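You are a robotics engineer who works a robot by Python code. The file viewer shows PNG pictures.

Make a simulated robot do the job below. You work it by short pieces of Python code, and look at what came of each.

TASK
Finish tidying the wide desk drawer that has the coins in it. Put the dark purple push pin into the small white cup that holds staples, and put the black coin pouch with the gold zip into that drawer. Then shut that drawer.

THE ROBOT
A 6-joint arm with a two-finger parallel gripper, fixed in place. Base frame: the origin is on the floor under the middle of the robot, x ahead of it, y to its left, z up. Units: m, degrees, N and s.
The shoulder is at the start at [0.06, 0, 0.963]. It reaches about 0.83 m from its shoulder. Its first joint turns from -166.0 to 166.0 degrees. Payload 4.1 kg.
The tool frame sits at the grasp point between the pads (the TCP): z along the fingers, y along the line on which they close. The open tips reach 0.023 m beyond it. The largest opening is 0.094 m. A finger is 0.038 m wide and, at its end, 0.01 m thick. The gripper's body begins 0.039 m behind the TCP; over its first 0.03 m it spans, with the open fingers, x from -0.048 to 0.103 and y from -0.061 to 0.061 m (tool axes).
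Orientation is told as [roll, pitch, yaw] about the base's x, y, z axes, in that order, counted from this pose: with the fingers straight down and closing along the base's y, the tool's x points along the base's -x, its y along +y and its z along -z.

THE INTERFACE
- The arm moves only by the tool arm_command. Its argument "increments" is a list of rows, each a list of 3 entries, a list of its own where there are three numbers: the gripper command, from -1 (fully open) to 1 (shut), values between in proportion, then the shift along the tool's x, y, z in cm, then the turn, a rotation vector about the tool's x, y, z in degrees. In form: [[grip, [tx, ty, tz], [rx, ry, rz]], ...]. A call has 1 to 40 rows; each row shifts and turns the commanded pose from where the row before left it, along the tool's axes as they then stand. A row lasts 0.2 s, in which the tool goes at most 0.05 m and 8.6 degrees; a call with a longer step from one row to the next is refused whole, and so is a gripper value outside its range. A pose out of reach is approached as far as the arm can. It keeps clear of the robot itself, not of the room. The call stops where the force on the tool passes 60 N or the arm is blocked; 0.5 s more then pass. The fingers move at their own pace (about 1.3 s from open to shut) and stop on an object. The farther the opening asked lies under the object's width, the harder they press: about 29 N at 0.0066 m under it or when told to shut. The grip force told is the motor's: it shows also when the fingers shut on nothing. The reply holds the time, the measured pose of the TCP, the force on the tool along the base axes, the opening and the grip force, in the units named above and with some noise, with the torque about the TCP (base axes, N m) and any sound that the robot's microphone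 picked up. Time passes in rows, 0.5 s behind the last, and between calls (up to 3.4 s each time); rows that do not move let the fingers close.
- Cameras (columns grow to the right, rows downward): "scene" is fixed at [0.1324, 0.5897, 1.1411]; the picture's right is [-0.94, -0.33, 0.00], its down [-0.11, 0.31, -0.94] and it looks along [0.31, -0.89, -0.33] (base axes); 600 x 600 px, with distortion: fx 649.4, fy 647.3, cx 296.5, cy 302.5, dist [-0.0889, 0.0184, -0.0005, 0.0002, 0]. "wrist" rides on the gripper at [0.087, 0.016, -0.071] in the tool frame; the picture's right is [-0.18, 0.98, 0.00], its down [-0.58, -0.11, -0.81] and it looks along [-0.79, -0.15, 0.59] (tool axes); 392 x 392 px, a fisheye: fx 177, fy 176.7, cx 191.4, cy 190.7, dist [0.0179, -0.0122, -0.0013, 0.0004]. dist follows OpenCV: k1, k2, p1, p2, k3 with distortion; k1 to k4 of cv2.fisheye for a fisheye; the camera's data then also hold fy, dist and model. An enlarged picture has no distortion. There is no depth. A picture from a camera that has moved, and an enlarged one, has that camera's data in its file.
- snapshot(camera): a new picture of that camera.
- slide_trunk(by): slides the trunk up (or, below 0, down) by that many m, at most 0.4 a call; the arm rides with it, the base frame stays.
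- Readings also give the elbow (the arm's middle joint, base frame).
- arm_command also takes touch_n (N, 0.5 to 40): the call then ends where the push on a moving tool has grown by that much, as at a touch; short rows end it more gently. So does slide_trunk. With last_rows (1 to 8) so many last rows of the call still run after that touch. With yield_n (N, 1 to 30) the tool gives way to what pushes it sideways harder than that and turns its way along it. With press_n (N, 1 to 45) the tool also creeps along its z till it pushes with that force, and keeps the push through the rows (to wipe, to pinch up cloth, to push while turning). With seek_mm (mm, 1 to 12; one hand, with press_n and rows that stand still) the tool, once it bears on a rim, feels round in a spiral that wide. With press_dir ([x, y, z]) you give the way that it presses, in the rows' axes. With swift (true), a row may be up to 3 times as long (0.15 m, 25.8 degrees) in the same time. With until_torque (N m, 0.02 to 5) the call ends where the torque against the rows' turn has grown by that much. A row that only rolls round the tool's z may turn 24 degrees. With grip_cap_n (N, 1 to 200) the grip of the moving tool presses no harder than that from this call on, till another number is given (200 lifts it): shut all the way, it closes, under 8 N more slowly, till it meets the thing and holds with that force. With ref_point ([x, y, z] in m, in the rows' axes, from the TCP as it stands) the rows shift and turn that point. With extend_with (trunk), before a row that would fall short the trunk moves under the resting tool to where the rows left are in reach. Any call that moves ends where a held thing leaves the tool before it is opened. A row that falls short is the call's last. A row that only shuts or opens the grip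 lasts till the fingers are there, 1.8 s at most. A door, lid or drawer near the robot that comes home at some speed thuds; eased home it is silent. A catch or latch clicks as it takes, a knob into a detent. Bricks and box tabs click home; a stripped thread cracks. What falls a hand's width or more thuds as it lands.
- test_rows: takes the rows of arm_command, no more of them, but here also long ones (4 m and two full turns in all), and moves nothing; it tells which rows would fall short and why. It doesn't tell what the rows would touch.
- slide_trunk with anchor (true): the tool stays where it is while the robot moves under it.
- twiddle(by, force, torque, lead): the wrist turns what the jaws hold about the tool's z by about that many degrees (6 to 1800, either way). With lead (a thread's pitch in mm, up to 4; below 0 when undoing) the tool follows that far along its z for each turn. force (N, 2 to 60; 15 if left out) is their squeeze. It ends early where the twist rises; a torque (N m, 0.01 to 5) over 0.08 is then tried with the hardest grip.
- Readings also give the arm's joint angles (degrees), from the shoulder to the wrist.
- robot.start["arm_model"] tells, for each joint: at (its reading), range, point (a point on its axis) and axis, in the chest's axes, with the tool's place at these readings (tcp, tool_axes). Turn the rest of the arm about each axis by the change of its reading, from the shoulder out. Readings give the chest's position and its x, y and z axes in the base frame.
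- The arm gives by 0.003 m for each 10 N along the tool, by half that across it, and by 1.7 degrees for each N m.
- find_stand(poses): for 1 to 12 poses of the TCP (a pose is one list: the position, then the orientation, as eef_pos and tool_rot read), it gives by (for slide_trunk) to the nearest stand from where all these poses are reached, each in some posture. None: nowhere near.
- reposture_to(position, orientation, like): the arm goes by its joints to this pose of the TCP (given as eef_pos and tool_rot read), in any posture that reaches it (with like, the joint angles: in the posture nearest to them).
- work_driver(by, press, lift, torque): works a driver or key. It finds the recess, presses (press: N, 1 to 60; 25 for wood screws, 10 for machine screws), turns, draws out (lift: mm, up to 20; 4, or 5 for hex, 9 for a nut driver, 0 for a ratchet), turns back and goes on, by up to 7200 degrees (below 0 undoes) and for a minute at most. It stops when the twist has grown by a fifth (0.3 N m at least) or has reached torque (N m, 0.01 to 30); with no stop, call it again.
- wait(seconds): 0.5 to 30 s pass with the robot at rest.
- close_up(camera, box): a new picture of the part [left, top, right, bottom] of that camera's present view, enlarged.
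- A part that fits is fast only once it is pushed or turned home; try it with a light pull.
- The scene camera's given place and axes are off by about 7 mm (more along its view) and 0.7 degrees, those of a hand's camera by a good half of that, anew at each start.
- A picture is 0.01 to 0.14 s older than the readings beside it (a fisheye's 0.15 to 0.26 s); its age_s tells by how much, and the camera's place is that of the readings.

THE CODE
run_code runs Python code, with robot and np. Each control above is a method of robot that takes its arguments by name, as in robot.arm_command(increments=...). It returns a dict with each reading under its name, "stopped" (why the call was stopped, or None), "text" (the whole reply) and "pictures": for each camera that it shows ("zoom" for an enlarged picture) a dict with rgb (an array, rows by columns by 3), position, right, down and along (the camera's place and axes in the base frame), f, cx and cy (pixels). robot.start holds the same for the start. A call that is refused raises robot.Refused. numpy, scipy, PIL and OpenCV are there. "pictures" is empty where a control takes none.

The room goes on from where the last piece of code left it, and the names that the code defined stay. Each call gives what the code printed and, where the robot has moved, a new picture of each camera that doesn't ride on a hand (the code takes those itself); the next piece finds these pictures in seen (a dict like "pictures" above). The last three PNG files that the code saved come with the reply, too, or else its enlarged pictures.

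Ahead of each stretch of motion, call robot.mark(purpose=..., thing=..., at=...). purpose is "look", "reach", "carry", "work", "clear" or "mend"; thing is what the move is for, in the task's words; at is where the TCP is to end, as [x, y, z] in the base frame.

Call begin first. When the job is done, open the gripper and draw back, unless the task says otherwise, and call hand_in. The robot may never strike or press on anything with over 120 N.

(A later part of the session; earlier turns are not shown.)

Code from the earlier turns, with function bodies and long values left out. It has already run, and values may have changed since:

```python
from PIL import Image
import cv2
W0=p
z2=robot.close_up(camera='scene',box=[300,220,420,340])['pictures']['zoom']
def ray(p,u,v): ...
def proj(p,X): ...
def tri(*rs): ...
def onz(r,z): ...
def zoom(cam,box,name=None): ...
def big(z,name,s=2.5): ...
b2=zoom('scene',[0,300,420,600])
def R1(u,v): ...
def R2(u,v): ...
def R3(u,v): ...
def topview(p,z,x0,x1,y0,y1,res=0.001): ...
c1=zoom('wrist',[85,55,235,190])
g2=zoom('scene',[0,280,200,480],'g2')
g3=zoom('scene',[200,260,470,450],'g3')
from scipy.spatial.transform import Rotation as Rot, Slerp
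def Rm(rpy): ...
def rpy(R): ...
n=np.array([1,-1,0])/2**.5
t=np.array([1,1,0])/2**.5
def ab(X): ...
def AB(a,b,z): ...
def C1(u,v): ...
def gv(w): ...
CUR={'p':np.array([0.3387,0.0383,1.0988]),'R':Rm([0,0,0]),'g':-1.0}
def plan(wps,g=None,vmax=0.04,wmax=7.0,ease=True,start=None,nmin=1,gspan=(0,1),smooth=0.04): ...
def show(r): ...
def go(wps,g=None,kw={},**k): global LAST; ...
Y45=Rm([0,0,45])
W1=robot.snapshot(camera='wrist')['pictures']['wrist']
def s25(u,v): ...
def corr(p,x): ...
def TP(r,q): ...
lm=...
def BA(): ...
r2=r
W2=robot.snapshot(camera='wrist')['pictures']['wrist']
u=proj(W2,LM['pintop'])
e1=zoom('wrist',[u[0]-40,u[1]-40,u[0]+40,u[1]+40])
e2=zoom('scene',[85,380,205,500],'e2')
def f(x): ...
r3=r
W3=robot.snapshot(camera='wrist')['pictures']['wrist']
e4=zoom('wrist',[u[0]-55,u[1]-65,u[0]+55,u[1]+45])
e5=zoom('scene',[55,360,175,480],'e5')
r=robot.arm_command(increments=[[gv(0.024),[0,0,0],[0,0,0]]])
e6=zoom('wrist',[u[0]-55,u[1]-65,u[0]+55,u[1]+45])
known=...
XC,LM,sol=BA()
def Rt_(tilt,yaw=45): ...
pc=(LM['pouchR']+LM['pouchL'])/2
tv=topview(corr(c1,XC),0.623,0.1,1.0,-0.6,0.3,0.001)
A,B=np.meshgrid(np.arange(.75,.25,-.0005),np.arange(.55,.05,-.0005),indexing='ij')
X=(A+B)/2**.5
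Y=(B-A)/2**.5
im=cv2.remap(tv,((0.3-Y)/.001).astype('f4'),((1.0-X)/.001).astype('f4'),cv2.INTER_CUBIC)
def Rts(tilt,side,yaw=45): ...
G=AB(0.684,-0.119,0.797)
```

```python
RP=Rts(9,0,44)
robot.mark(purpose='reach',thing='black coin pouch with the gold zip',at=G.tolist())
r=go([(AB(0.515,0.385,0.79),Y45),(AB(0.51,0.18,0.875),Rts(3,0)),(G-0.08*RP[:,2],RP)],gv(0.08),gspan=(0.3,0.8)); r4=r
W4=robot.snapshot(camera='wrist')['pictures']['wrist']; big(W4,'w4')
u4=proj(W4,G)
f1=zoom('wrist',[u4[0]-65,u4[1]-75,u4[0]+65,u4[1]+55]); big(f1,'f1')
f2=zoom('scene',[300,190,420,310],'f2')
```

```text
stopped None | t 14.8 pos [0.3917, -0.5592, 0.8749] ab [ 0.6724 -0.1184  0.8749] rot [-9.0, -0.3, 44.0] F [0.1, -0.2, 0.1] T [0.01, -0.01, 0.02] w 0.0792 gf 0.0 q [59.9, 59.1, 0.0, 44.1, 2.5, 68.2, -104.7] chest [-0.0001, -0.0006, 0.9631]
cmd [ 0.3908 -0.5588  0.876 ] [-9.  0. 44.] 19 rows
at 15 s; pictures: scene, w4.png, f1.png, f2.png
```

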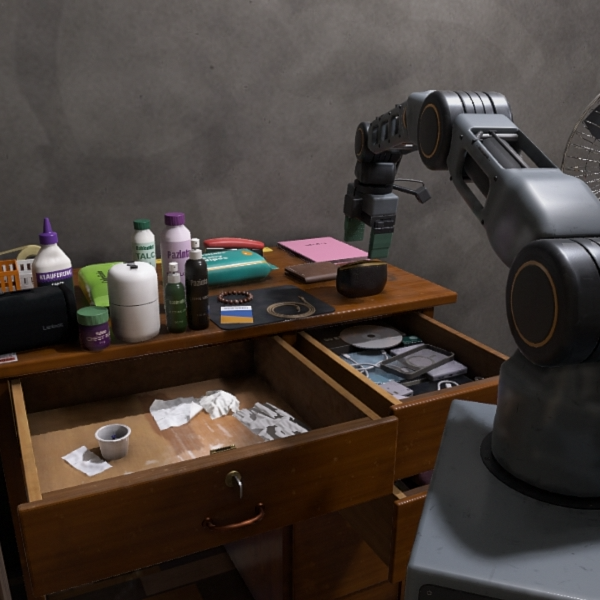

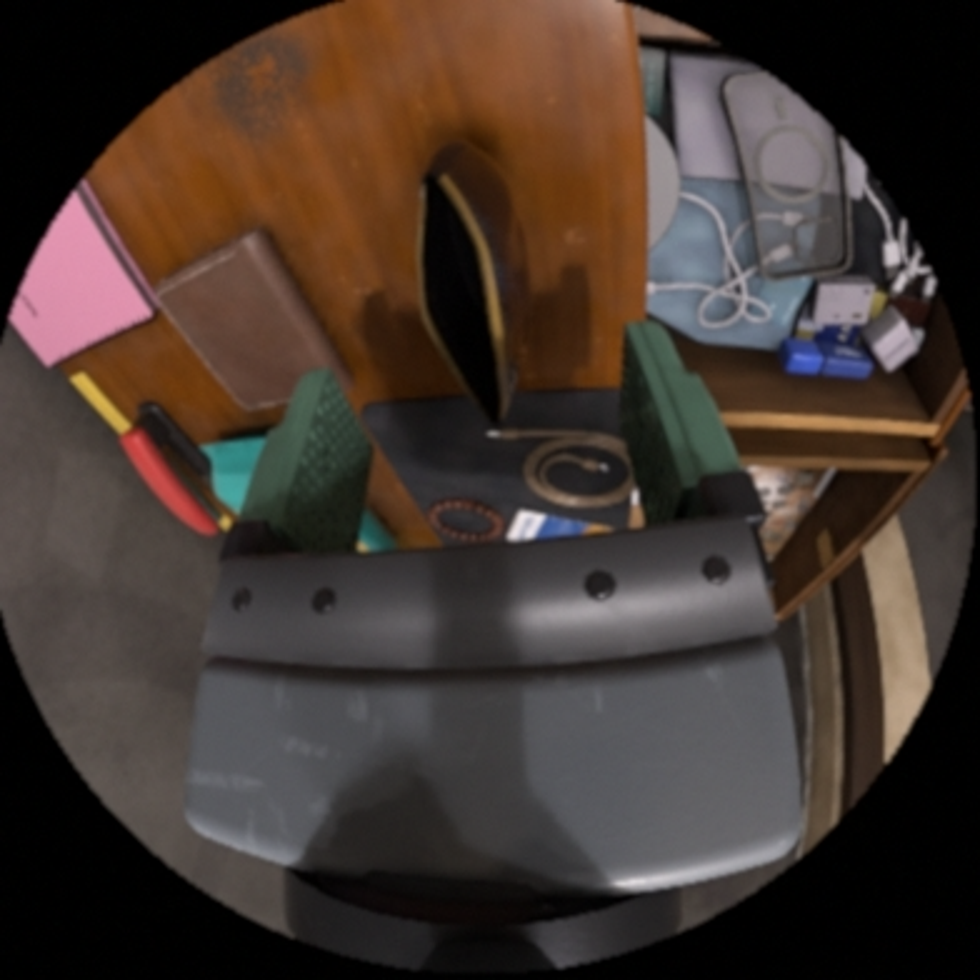

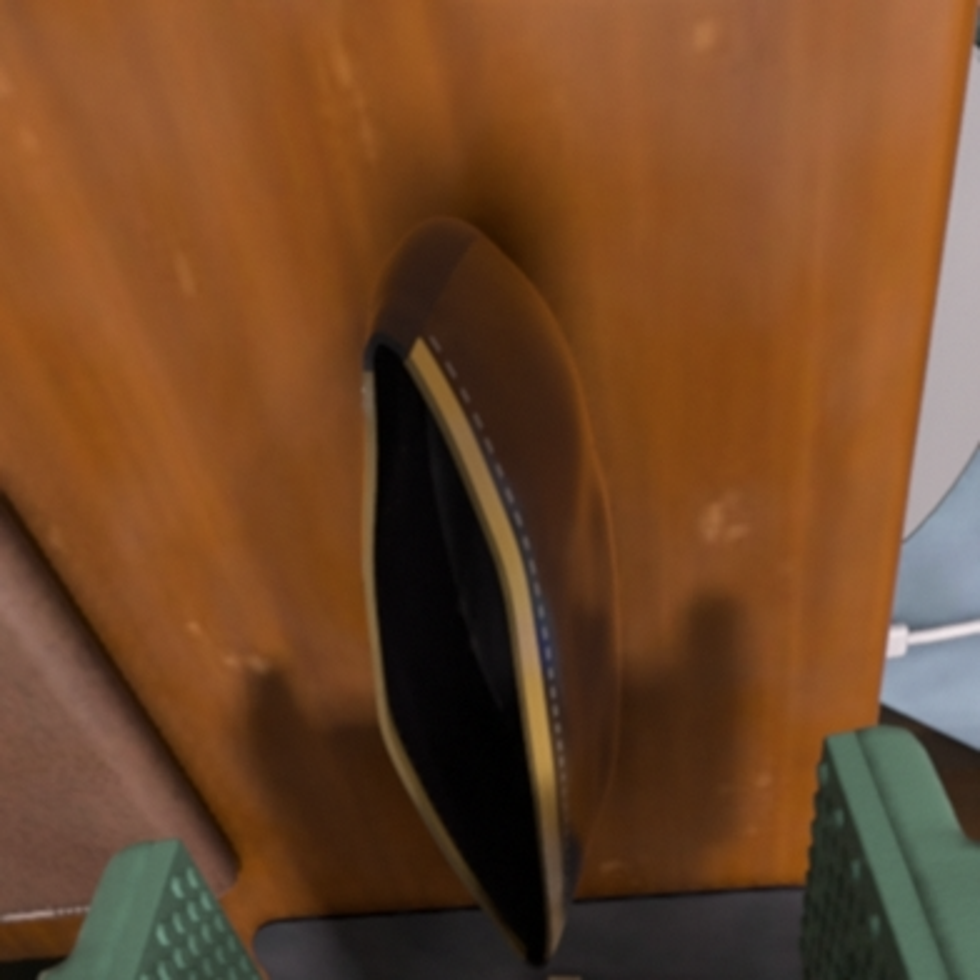

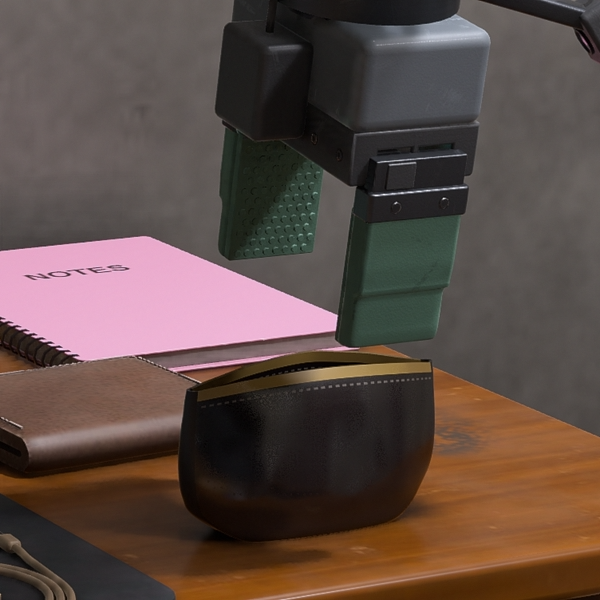

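```python
known+=[(f2,(231,260),TP(r4,(-.019,-.04,.023)),3),(f2,(313,253),TP(r4,(.019,-.04,.023)),3),(f2,(391,346),TP(r4,(0,.0496,.023)),3)]
lm['pouchR'].append((f1,s25(381,338),4)); lm['pouchL'].append((f1,s25(538,966),4))
lm['plug']=[(z2,(2,386),3),(W4,s25(489,434),.7)]
XC,LM,sol=BA()
cz=corr(z2,XC); cf=corr(f1,XC)
d=LM['pouchL']-LM['pouchR']; print('yaw',np.degrees(np.arctan2(d[1],d[0])),np.linalg.norm(d))
print('mid',ab((LM['pouchL']+LM['pouchR'])/2))
print('zip sides',[ab(onz(ray(cf,*s25(*uv)),LM['pouchL'][2])) for uv in [(380,730),(545,720)]])
print('belly',[ab(onz(ray(cf,*s25(*uv)),.78)) for uv in [(620,600),(608,490),(445,217)]])
print('base',[ab(onz(ray(cz,*uv),.757)) for uv in [(245,390),(330,384),(405,366)]])
print('wallet',[ab(onz(ray(cf,*s25(*uv)),.765)) for uv in [(240,860),(0,490)]])
Image.fromarray((255*(f1['rgb']/255.)**.45).astype('u1')).resize((784,784)).save('f1g.png')
```

```text
cost 29.318985541821963 152 scene [-0.001   0.0034 -0.0082] [ 0.8752  0.128  -0.269 ] wrist [-0.0023 -0.      0.0002] [-0.3766 -0.1388 -0.0791]
pinbase [ 0.6037 -0.1263  0.6256] [0.5162 0.3376 0.6256] [0.0005 0.0004 0.0007]
pintop [ 0.6036 -0.1262  0.6353] [0.516  0.3376 0.6353] [0.0004 0.0004 0.0006]
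pintip [ 0.6035 -0.1262  0.6444] [0.5159 0.3375 0.6444] [0.0005 0.0004 0.0006]
paper [ 0.6262 -0.1853  0.624 ] [0.5738 0.3118 0.624 ] [0.0006 0.0005 0.0007]
paper2 [ 0.6378 -0.0683  0.6245] [0.4993 0.4027 0.6245] [0.0005 0.0004 0.0006]
paper2b [ 0.6501 -0.0328  0.6273] [0.4829 0.4365 0.6273] [0.0009 0.0008 0.0011]
cup [ 0.6539 -0.1001  0.6598] [0.5331 0.3916 0.6598] [0.0011 0.0011 0.0012]
coin1 [ 0.5246 -0.1175  0.6238] [0.454  0.2879 0.6238] [0.0007 0.0007 0.0017]
coin2 [ 0.4612 -0.074   0.6232] [0.3784 0.2738 0.6232] [0.0007 0.0007 0.0012]
coin3 [0.6306 0.0434 0.6238] [0.4153 0.4766 0.6238] [0.0012 0.0011 0.0016]
coin4 [ 0.5397 -0.1014  0.6252] [0.4534 0.3099 0.6252] [0.0005 0.0006 0.0009]
pouchR [ 0.3618 -0.6076  0.8178] [ 0.6855 -0.1738  0.8178] [0.0008 0.0011 0.0011]
pouchL [ 0.4375 -0.5316  0.8189] [ 0.6852 -0.0665  0.8189] [0.0011 0.0019 0.0012]
card1 [ 0.5326 -0.3462  0.7633] [0.6214 0.1319 0.7633] [0.0023 0.0041 0.0024]
card2 [ 0.5813 -0.3237  0.7628] [0.6399 0.1822 0.7628] [0.0025 0.004  0.0024]
sideR [ 0.2755 -0.1557  0.7244] [0.3049 0.0848 0.7244] [0.0009 0.0024 0.0022]
hR [ 0.3892 -0.0217  0.6492] [0.2906 0.2599 0.6492] [0.0013 0.0023 0.0024]
hL [0.4379 0.0265 0.6487] [0.2909 0.3284 0.6487] [0.0015 0.0022 0.0024]
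cd [ 0.3712 -0.5405  0.6877] [ 0.6447 -0.1197  0.6877] [0.0017 0.0065 0.0031]
plug [ 0.5023 -0.5002  0.7648] [0.7089 0.0015 0.7648] [0.0011 0.0011 0.0011]
yaw 45.11416951246951 0.10731545546788844
mid [ 0.6854 -0.1202  0.8184]
zip sides [array([ 0.7021, -0.124 ,  0.8189]), array([ 0.6745, -0.1231,  0.8189])]
belly [array([ 0.6662, -0.1205,  0.78  ]), array([ 0.6664, -0.1388,  0.78  ]), array([ 0.6849, -0.1759,  0.78  ])]
base [array([ 0.6822, -0.0908,  0.757 ]), array([ 0.6748, -0.1244,  0.757 ]), array([ 0.6819, -0.1633,  0.757 ])]
wallet [array([ 0.7812, -0.0527,  0.765 ]), array([ 0.7879, -0.1495,  0.765 ])]
at 15 s; pictures: f1g.png
```

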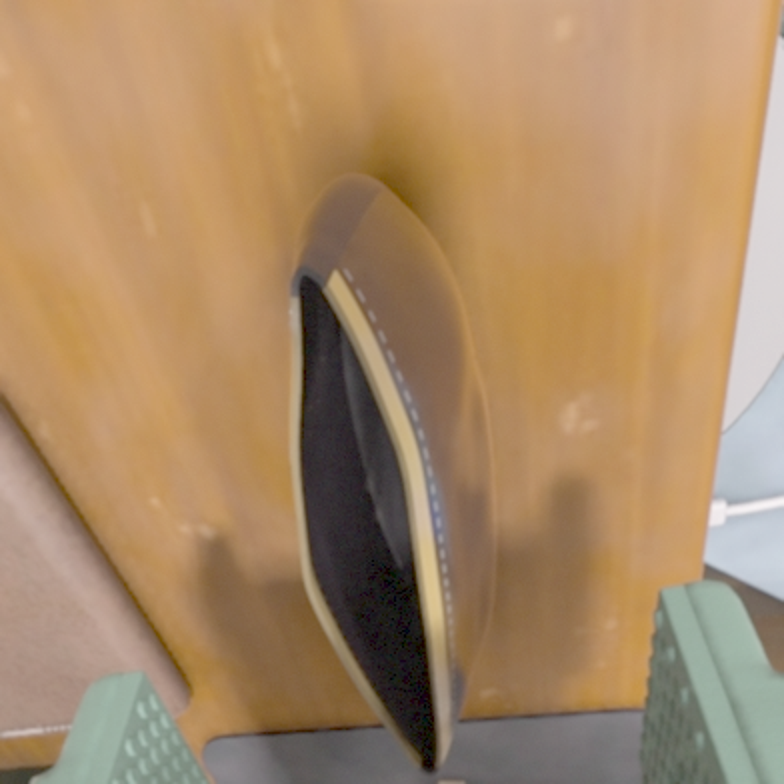

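```python
CUR['p']=np.array([0.3913,-0.559,0.8753])
RP=Rts(7.5,0,45); G=AB(0.684,-0.120,0.795)
rows,e=plan([(G,RP)],gv(0.068),vmax=0.02); tx=robot.test_rows(increments=rows)['text']; print(tx)
assert 'every row' in tx
robot.mark(purpose='reach',thing='black coin pouch with the gold zip',at=G.tolist())
r=go([(G,RP)],gv(0.068),vmax=0.02); r5=r
f3=zoom('scene',[300,200,420,320],'f3')
if not r['stopped'] and np.linalg.norm(r['ft_force'])<3:
    r=robot.arm_command(increments=[[1,[0,0,0],[0,0,0]]],grip_cap_n=10); CUR['g']=1.0; show(r); r6=r
f4=zoom('scene',[300,200,420,320],'f4')
W5=robot.snapshot(camera='wrist')['pictures']['wrist']; big(W5,'w5')
```

```text
every row is in reach
stopped None | t 16.5 pos [0.3992, -0.5685, 0.7938] ab [ 0.6843 -0.1197  0.7938] rot [-7.6, -0.2, 45.0] F [0.2, -0.4, -0.6] T [0.01, 0.03, 0.0] w 0.0696 gf 0.0 q [59.7, 70.4, 0.0, 36.6, 2.3, 65.7, -105.6] chest [-0.0001, -0.0007, 0.9631]
cmd [ 0.3988 -0.5685  0.795 ] [-7.5  0.  45. ] 7 rows
stopped None | t 22.0 pos [0.4008, -0.5682, 0.796] ab [ 0.6852 -0.1184  0.796 ] rot [-7.6, 0.1, 45.1] F [-0.4, 0.3, 0.5] T [0.0, 0.0, 0.02] w 0.0031 gf 9.6 q [59.6, 70.3, 0.0, 36.6, 2.0, 65.9, -105.4] chest [-0.0001, -0.0007, 0.9631]
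at 22 s; pictures: scene, f3.png, f4.png, w5.png
```

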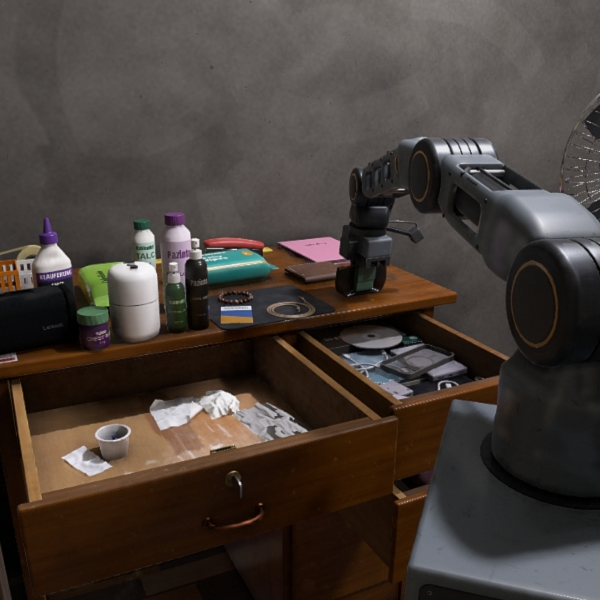

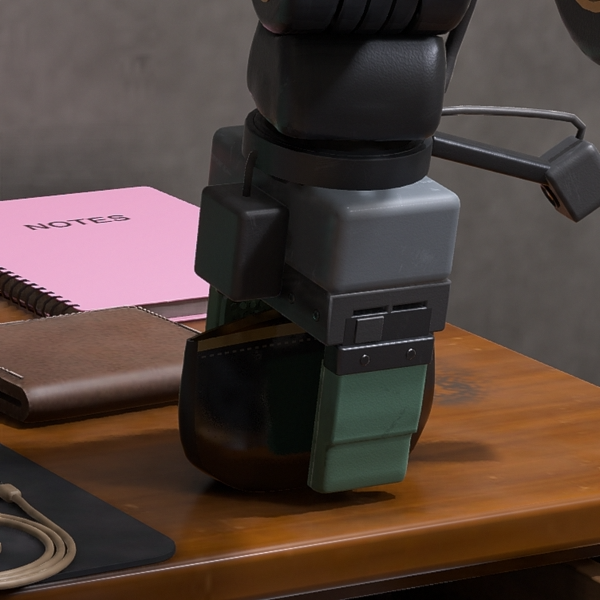

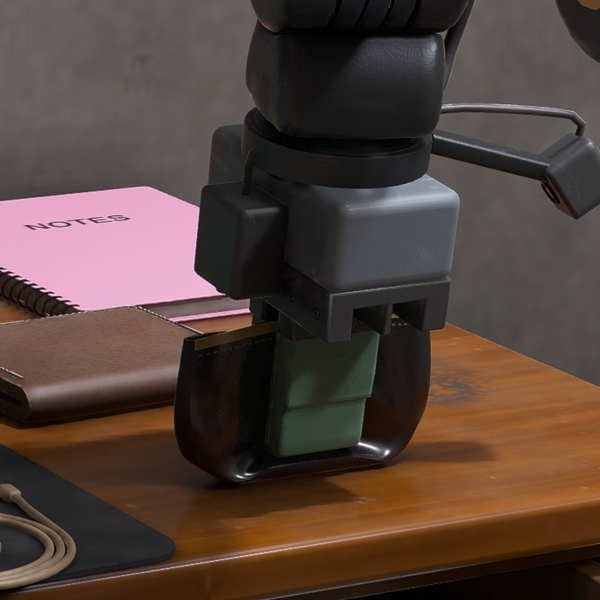

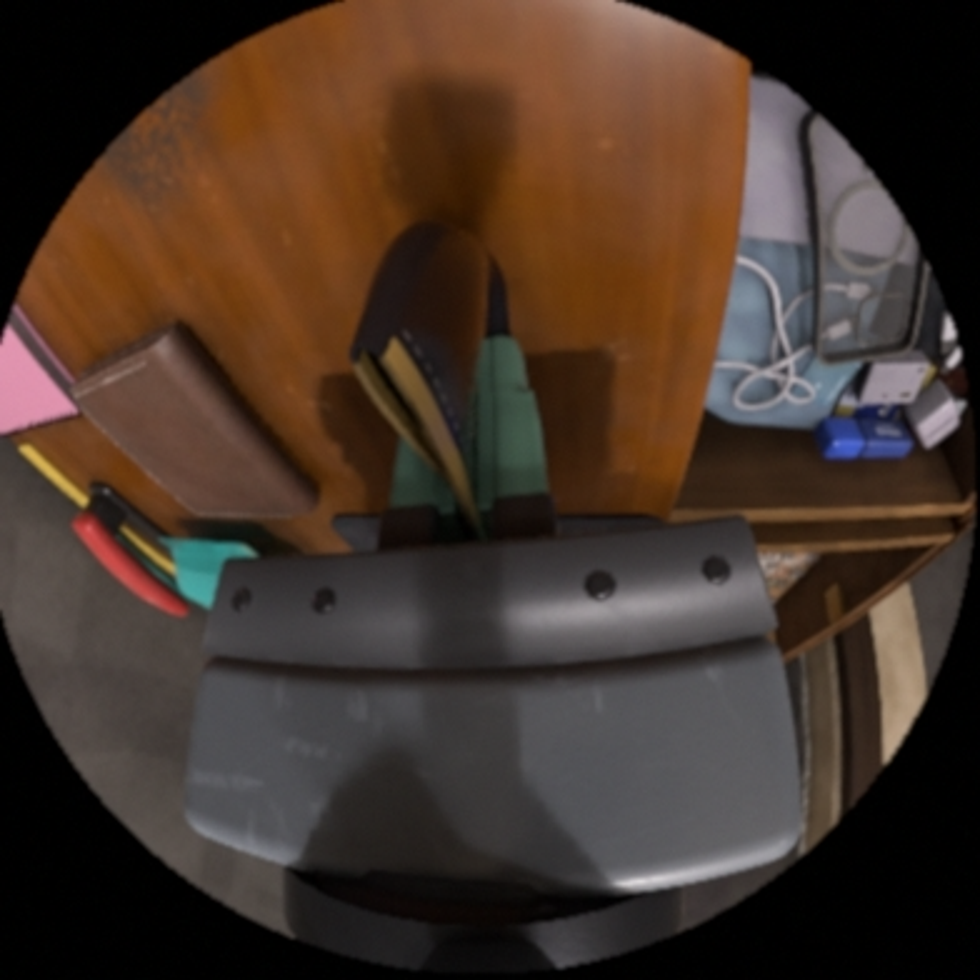

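```python
CUR['p']=np.array([0.4,-0.5683,0.7952])
RD=Rts(1,0,45); D=AB(0.52,0.272,0.662)
robot.mark(purpose='carry',thing='black coin pouch with the gold zip',at=D.tolist())
r=go([(AB(0.672,-0.118,0.86),RP),(AB(0.54,0.12,0.86),Rts(3,0)),(AB(0.52,0.272,0.81),RD),(AB(0.52,0.272,0.685),RD)],vmax=0.035); r7=r
f5=zoom('scene',[120,350,260,490],'f5')
W6=robot.snapshot(camera='wrist')['pictures']['wrist']; big(W6,'w6')
```

```text
stopped None | t 26.4 pos [0.5593, -0.1742, 0.6839] ab [0.5187 0.2723 0.6839] rot [-1.2, 0.0, 45.1] F [0.4, 0.3, -0.5] T [-0.04, -0.03, 0.0] w 0.0031 gf 9.2 q [19.1, 57.7, 0.0, 83.0, -0.8, 38.3, -63.6] chest [0.0, -0.0006, 0.9631]
cmd [ 0.56   -0.1754  0.685 ] [-1.  0. 45.] 20 rows
at 26 s; pictures: scene, f5.png, w6.png
```

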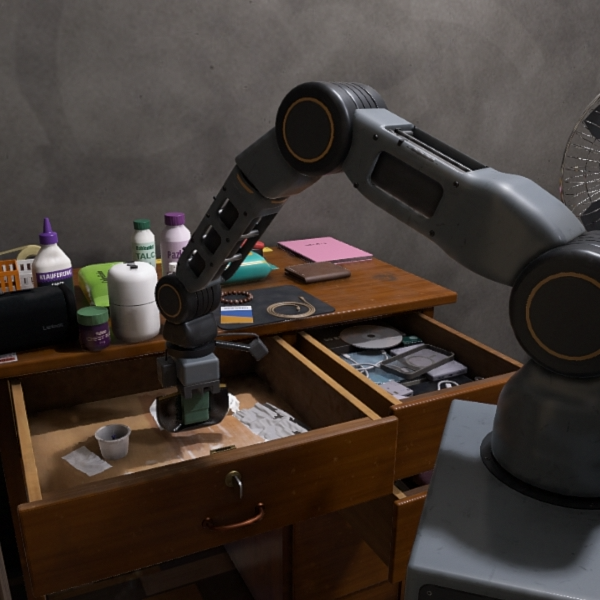

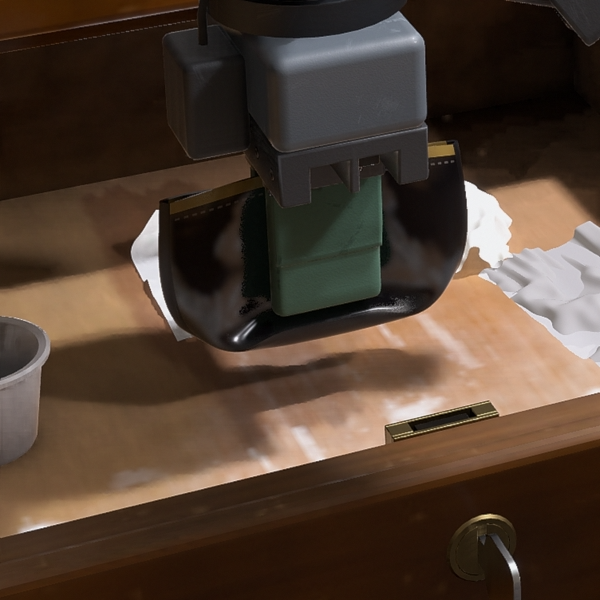

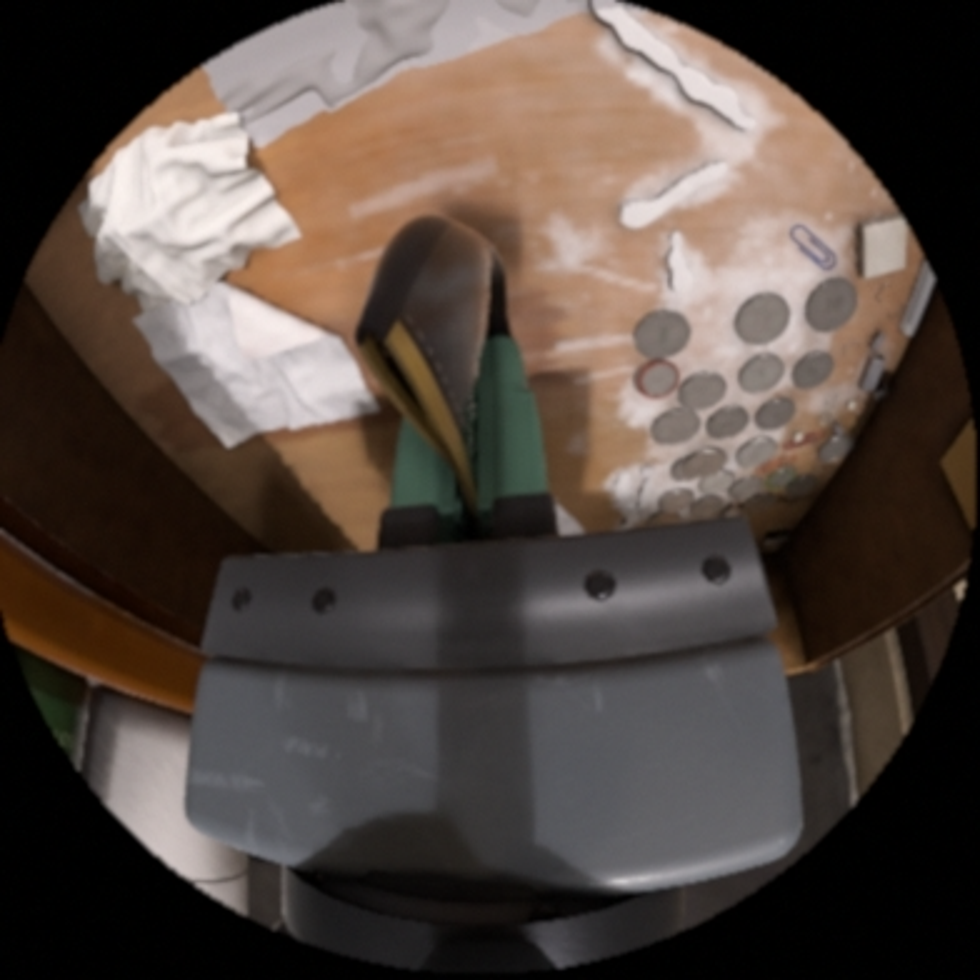

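```python
CUR['p']=np.array([0.5596,-0.1747,0.6843])
r=go([(AB(0.52,0.272,0.660),RD)],vmax=0.005,ease=False,kw=dict(touch_n=2.5)); r8=r
f6=zoom('scene',[120,360,260,500],'f6')
W7=robot.snapshot(camera='wrist')['pictures']['wrist']; big(W7,'w7')
```

```text
stopped None | t 27.7 pos [0.5592, -0.1757, 0.6619] ab [0.5197 0.2712 0.6619] rot [-1.2, 0.0, 45.1] F [0.1, -0.5, 0.2] T [0.01, 0.02, 0.0] w 0.0031 gf 9.2 q [19.2, 60.9, 0.0, 81.3, -0.9, 36.8, -63.6] chest [0.0, -0.0006, 0.9631]
cmd [ 0.56   -0.1754  0.66  ] [-1. -0. 45.] 5 rows
at 28 s; pictures: scene, f6.png, w7.png
```

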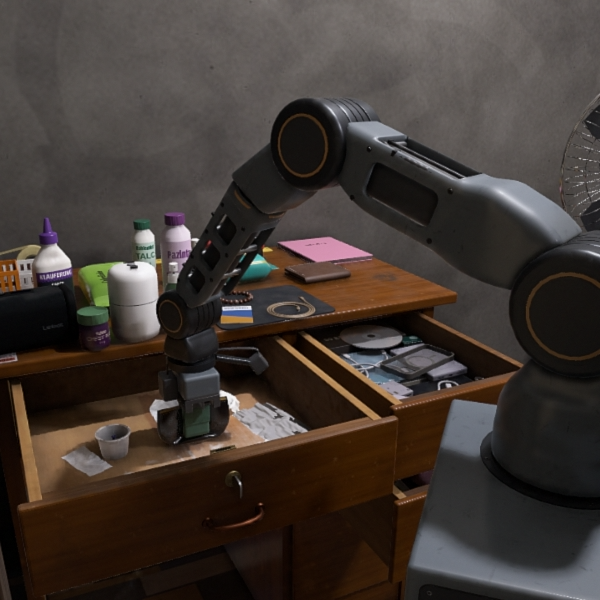

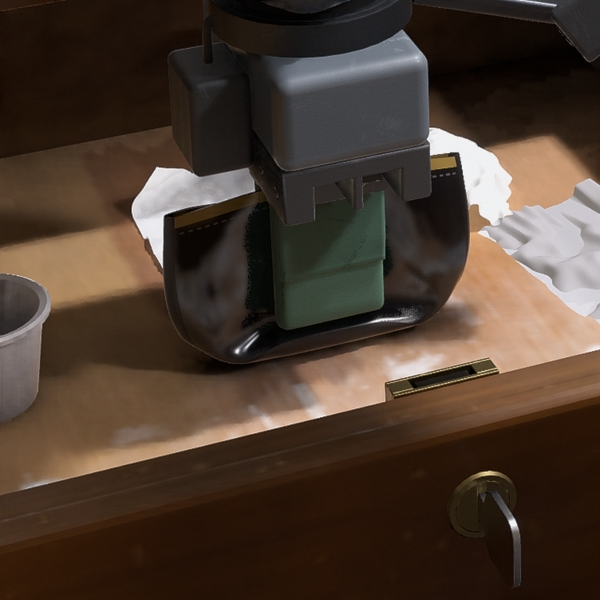

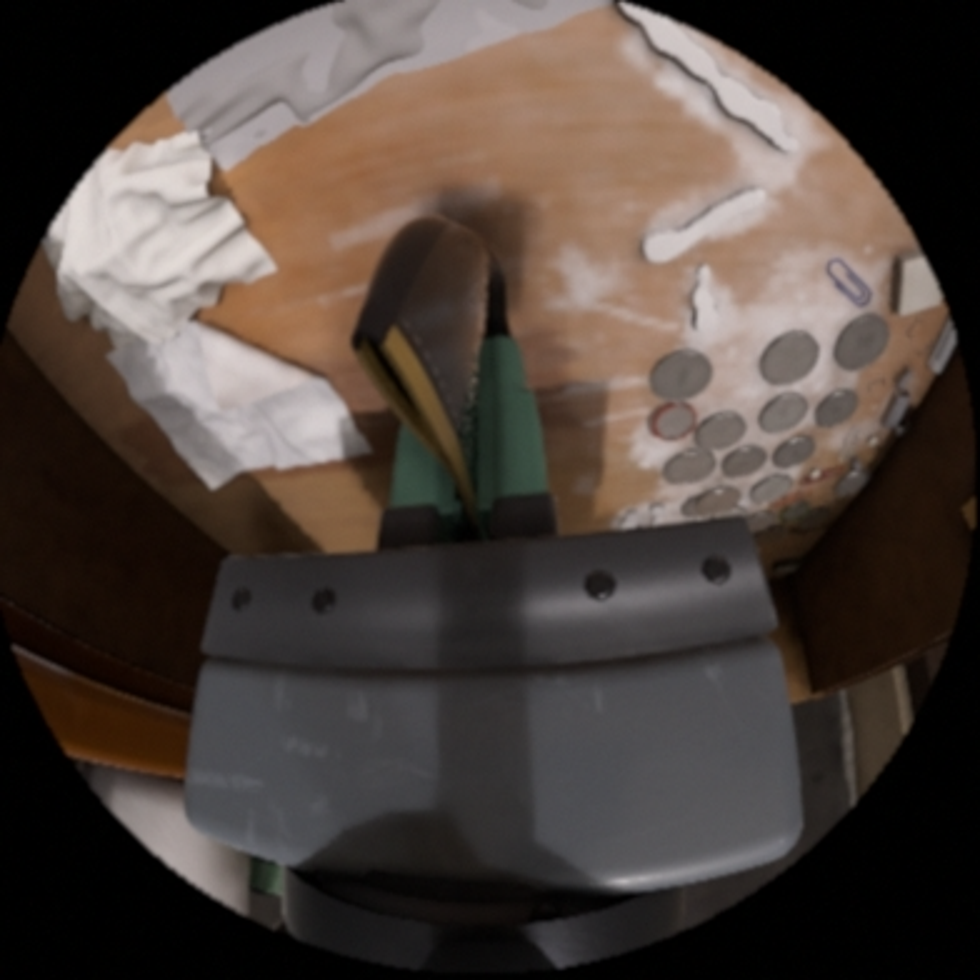

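```python
robot.mark(purpose='clear',thing='black coin pouch with the gold zip',at=CUR['p'].tolist())
r=robot.arm_command(increments=[[gv(w),[0,0,0],[0,0,0]] for w in (0.015,0.027,0.039,0.051,0.064)]); CUR['g']=gv(0.064); show(r)
f7=zoom('scene',[120,360,260,500],'f7')
W8=robot.snapshot(camera='wrist')['pictures']['wrist']; big(W8,'w8')
```

```text
stopped None | t 30.3 pos [0.5591, -0.1755, 0.6617] ab [0.5194 0.2712 0.6617] rot [-1.2, 0.0, 45.1] F [-0.6, -0.4, 0.1] T [0.03, 0.0, -0.03] w 0.0643 gf 0.0 q [19.2, 61.0, 0.0, 81.3, -0.9, 36.7, -63.6] chest [-0.0001, -0.0006, 0.9631]
at 30 s; pictures: scene, f7.png, w8.png
```

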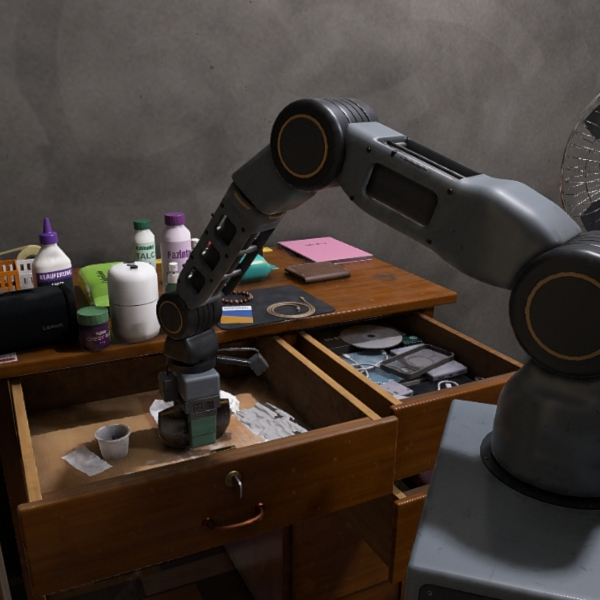

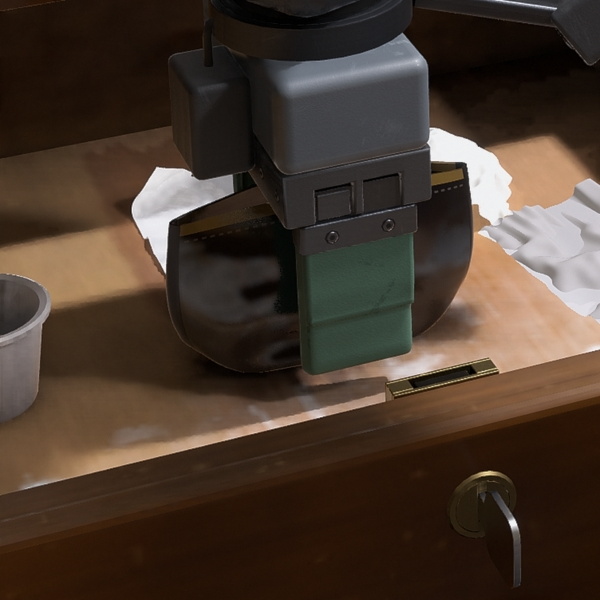

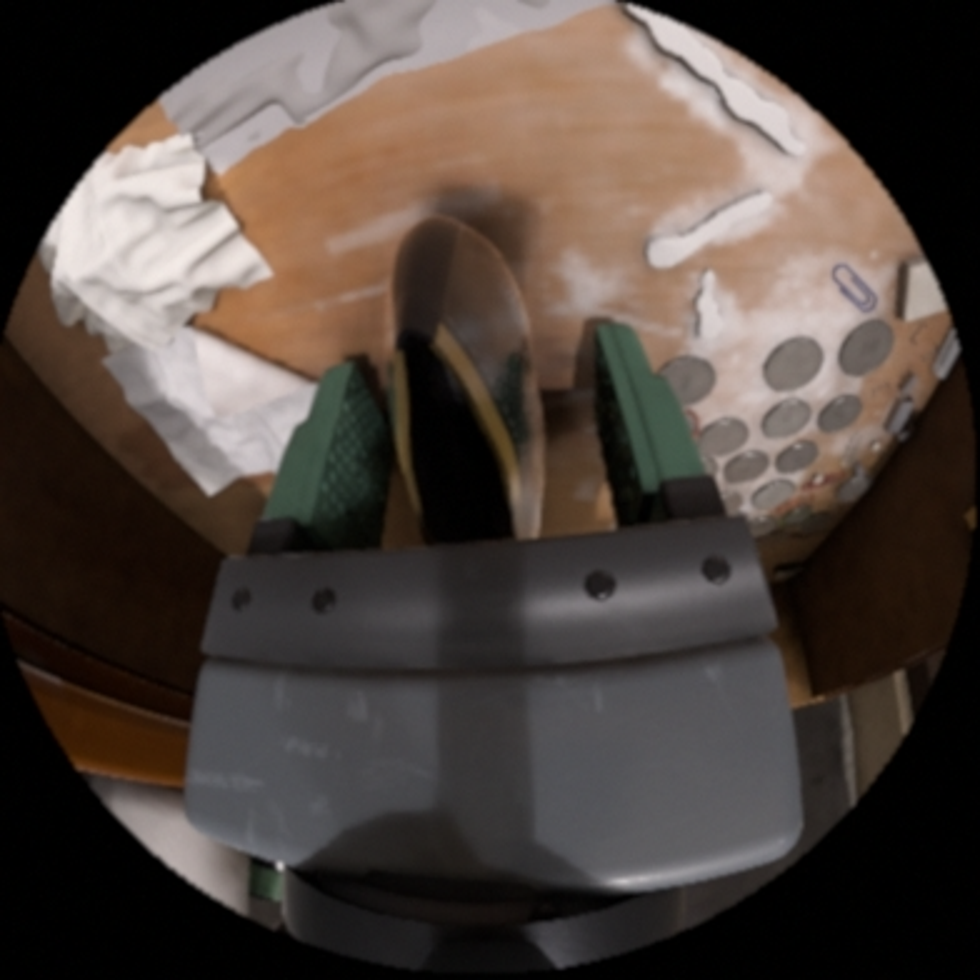

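```python
h1=zoom('scene',[70,400,160,490],'h1')
CUR['p']=np.array([0.5593,-0.1755,0.6612])
RS=Rts(60,0,45)
wps=[(AB(0.517,0.274,0.79),RD),(AB(0.25,0.37,0.80),Rts(50,0)),(AB(0.235,0.375,0.68),RS)]
rows,e=plan(wps+[(AB(0.62,0.375,0.68),RS)],1.0)
print(len(rows),robot.test_rows(increments=rows)['text'])
cw0=corr(W0,XC)
for z in (0.3,0.5): print([onz(ray(cw0,*s25(*uv)),z) for uv in [(600,135),(760,340),(670,90)]])
cg=corr(g3,XC); cg2=corr(g2,XC); cc=corr(c1,XC)
print('edge bottom',[ab(onz(r,.735)) for r in (ray(cg2,0,294),ray(cg2,590,195),ray(cg,0,277),ray(cg,568,181))])
print('right side line',[ab(onz(r,.724)) for r in (ray(cc,*s25(207,117)),ray(cc,*s25(146,690)),ray(cg,392,441),ray(cg,170,260))])
print('front top',[ab(onz(r,.728)) for r in (ray(cc,*s25(135,40)),ray(cg,436,436),ray(corr(b2,XC),50/1.6,730/1.6))])
```

```text
25 every row is in reach
[array([0.4261, 0.243 , 0.3   ]), array([0.9567, 0.6769, 0.3   ]), array([0.3333, 0.3832, 0.3   ])]
[array([0.3857, 0.1994, 0.5   ]), array([0.7943, 0.5337, 0.5   ]), array([0.3142, 0.3074, 0.5   ])]
edge bottom [array([0.6263, 0.5355, 0.735 ]), array([0.626 , 0.2302, 0.735 ]), array([0.6269, 0.2248, 0.735 ]), array([ 0.6281, -0.3081,  0.735 ])]
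right side line [array([0.3048, 0.0841, 0.724 ]), array([0.619 , 0.0864, 0.724 ]), array([0.3059, 0.0851, 0.724 ]), array([0.6298, 0.0846, 0.724 ])]
front top [array([0.2961, 0.061 , 0.728 ]), array([0.2937, 0.0622, 0.728 ]), array([0.2929, 0.5304, 0.728 ])]
at 30 s; pictures: scene, h1.png
```

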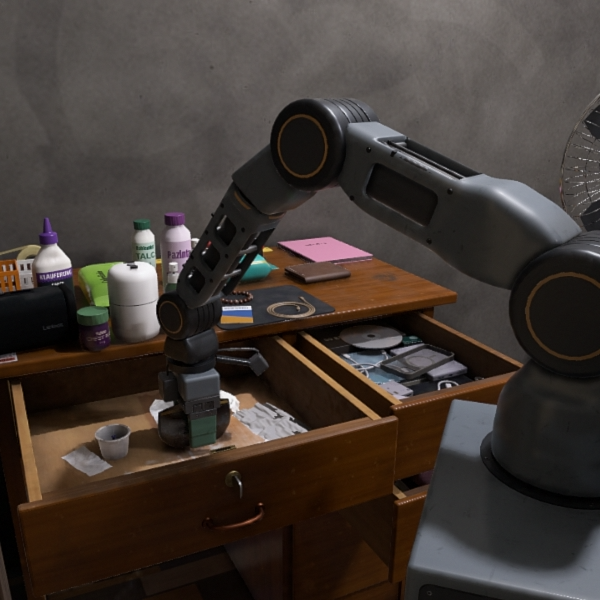

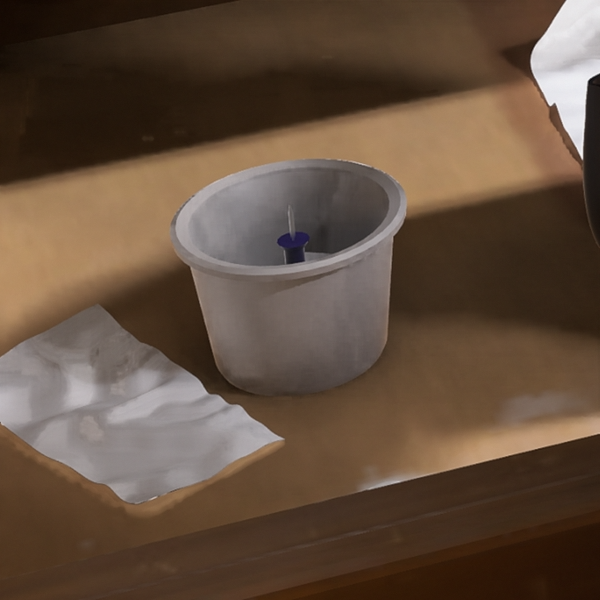

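```python
o,da=ray(cw0,*s25(700,245)); _,db=ray(cw0,*s25(885,560)); nn=np.cross(da,db)
for P_,uv in ((W1,(838,570)),(W1,(872,720)),(W4,(826,560)),(W4,(838,720))):
    o2,d2_=ray(corr(P_,XC),*s25(*uv)); print(o2+d2_*((o-o2)@nn)/(d2_@nn))
```

```text
[0.6055 0.3883 0.6774]
[0.6076 0.3887 0.859 ]
[0.5125 0.3025 0.5905]
[0.5265 0.3129 0.9093]
at 30 s; pictures: none, as the robot has not moved
```

```python
wps=[(AB(0.517,0.273,0.795),RD),(AB(0.245,0.372,0.80),Rts(50,0)),(AB(0.24,0.375,0.68),RS)]
robot.mark(purpose='reach',thing='wide desk drawer',at=wps[-1][0].tolist())
r=go(wps,gv(0.004),vmax=0.035,wmax=6.5,gspan=(0.33,0.8)); r9=r
h2=zoom('scene',[0,340,280,600],'h2')
W9=robot.snapshot(camera='wrist')['pictures']['wrist']; big(W9,'w9')
```

```text
stopped None | t 34.4 pos [0.4352, 0.0965, 0.6791] ab [0.2395 0.376  0.6791] rot [-60.1, -0.1, 44.9] F [-0.5, -0.5, -0.4] T [0.03, 0.0, 0.0] w 0.0248 gf 0.0 q [-37.5, 57.1, 0.0, 119.8, -95.6, 59.8, 86.5] chest [-0.0002, -0.0005, 0.9631]
cmd [0.4349 0.0955 0.68  ] [-60.   0.  45.] 18 rows
at 35 s; pictures: scene, h2.png, w9.png
```

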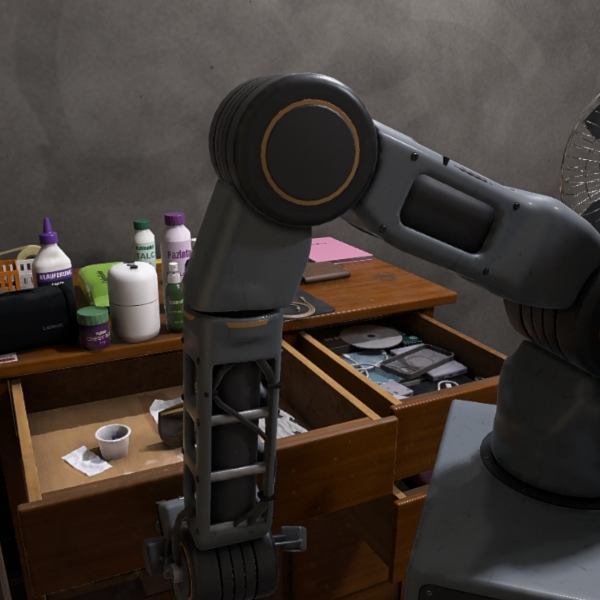

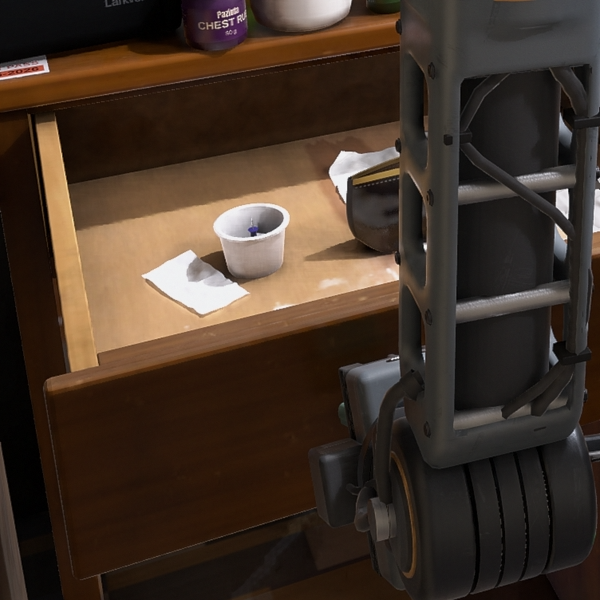

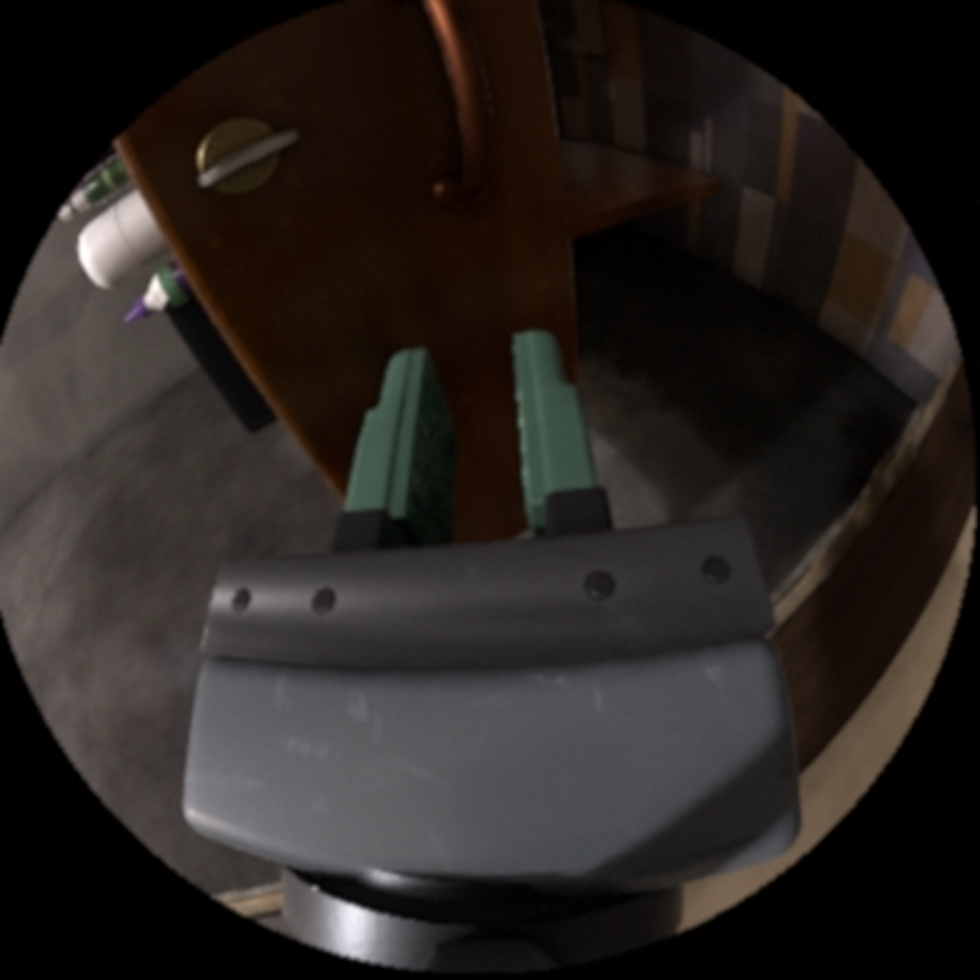

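```python
CUR['p']=AB(0.2397,0.3755,0.6795)
robot.mark(purpose='work',thing='wide desk drawer',at=AB(0.60,0.3755,0.6795).tolist())
steps=[.007,.007,.005,.004,.004,.004,.005,.007,.009]+[.012]*20+[.010,.007,.005,.003]
dn=RS.T@n
r=robot.arm_command(increments=[[CUR['g'],(dn*s*100).tolist(),[0,0,0]] for s in steps]); show(r)
CUR['p']=CUR['p']+n*sum(steps)
h3=zoom('scene',[0,290,320,520],'h3')
W10=robot.snapshot(camera='wrist')['pictures']['wrist']; big(W10,'w10')
```

```text
stopped None | t 41.8 pos [0.66, -0.1285, 0.6807] ab [0.5576 0.3758 0.6807] rot [-60.2, -0.1, 44.9] F [-2.8, 0.2, 0.3] T [0.03, 0.04, -0.02] w 0.004 gf 0.0 q [2.4, 67.4, 0.0, 85.0, -119.7, 42.5, 62.3] chest [-0.0002, -0.0006, 0.963]
at 42 s; pictures: scene, h3.png, w10.png
```

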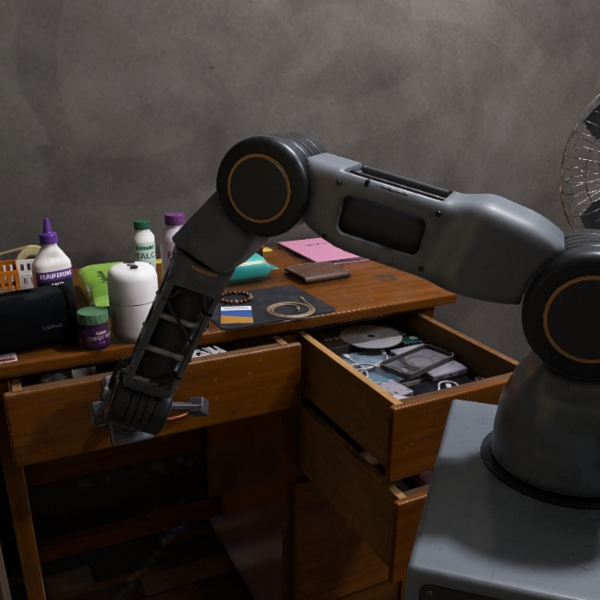

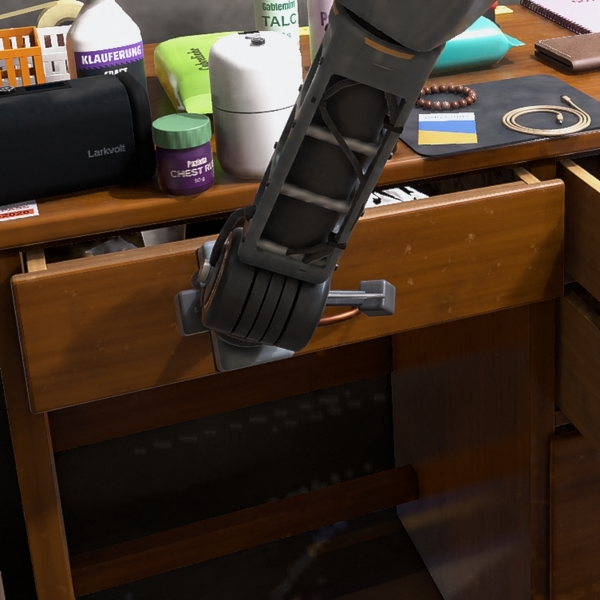

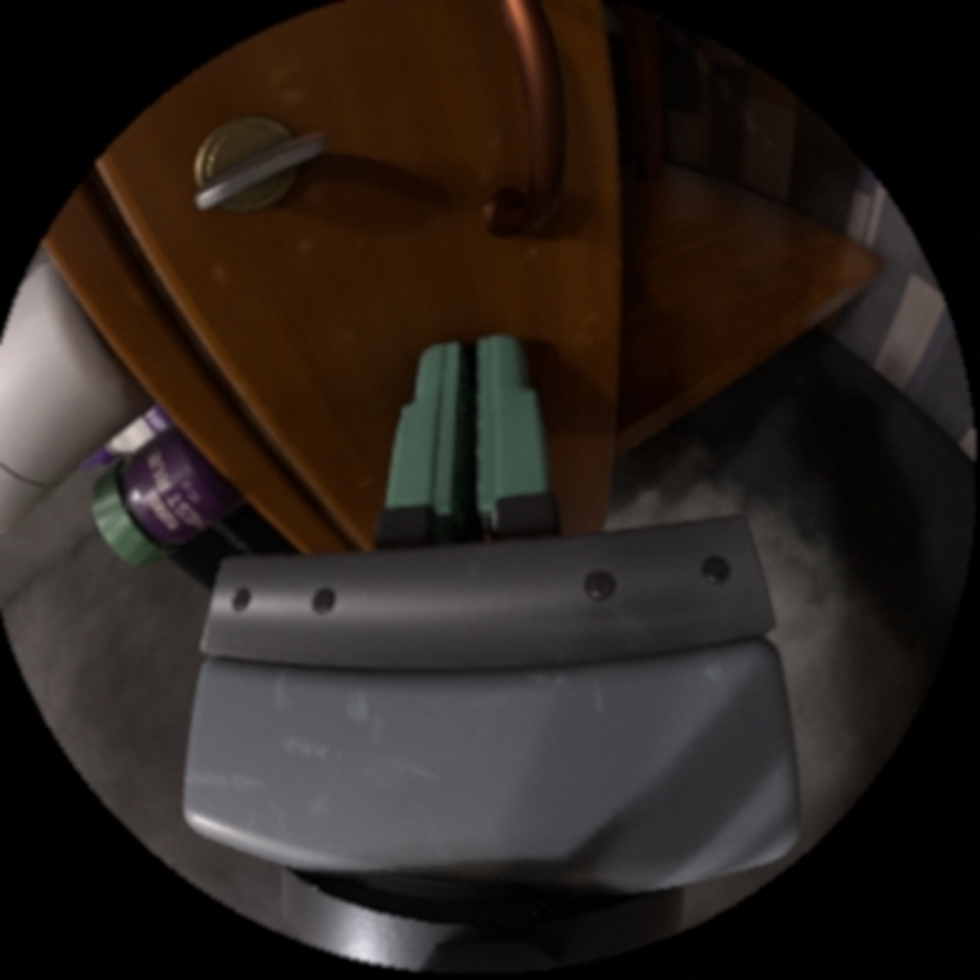

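```python
steps=[.004]*5+[.0025]*18
r=robot.arm_command(increments=[[CUR['g'],(dn*s*100).tolist(),[0,0,0]] for s in steps],touch_n=9); show(r); print(r['text'])
CUR['p']=np.array(r['eef_pos'])
h4=zoom('scene',[0,290,320,520],'h4')
W11=robot.snapshot(camera='wrist')['pictures']['wrist']; big(W11,'w11')
```

```text
stopped stopped in row 14: the force on the tool changed by as much as was asked; the commanded pose now lies on the row's line, as far along as the tool got | t 45.1 pos [0.683, -0.1529, 0.6783] ab [0.5911 0.3748 0.6783] rot [-60.2, -0.1, 44.9] F [-4.3, 2.1, 1.2] T [-0.03, -0.02, -0.02] w 0.004 gf 0.1 q [4.9, 70.5, 0.0, 77.3, -118.0, 39.3, 57.2] chest [-0.0003, -0.0005, 0.9631]
heard: thud
time: 45.1
eef_pos: [0.683, -0.1529, 0.6783]
tool_rot: [-60.2, -0.1, 44.9]
ft_force: [-4.3, 2.1, 1.2]
ft_torque: [-0.03, -0.02, -0.02]
width: 0.004
grasp_force: 0.1
joint angles: [4.9, 70.5, 0.0, 77.3, -118.0, 39.3, 57.2]
elbow: [0.3663, -0.0268, 1.0331]
joints allow a turn about the tool's z of: [110.0, -230.0]
trunk travel left (down, up): [-0.393, 0.197]
chest position: [-0.0003, -0.0005, 0.9631]
chest axes: [[1.0, 0.0, 0.0003], [0.0, 1.0, -0.0002], [-0.0003, 0.0002, 1.0]]
heard: thud
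stopped in row 14: the force on the tool changed by as much as was asked; the commanded pose now lies on the row's line, as far along as the tool got
at 45 s; pictures: scene, h4.png, w11.png
```

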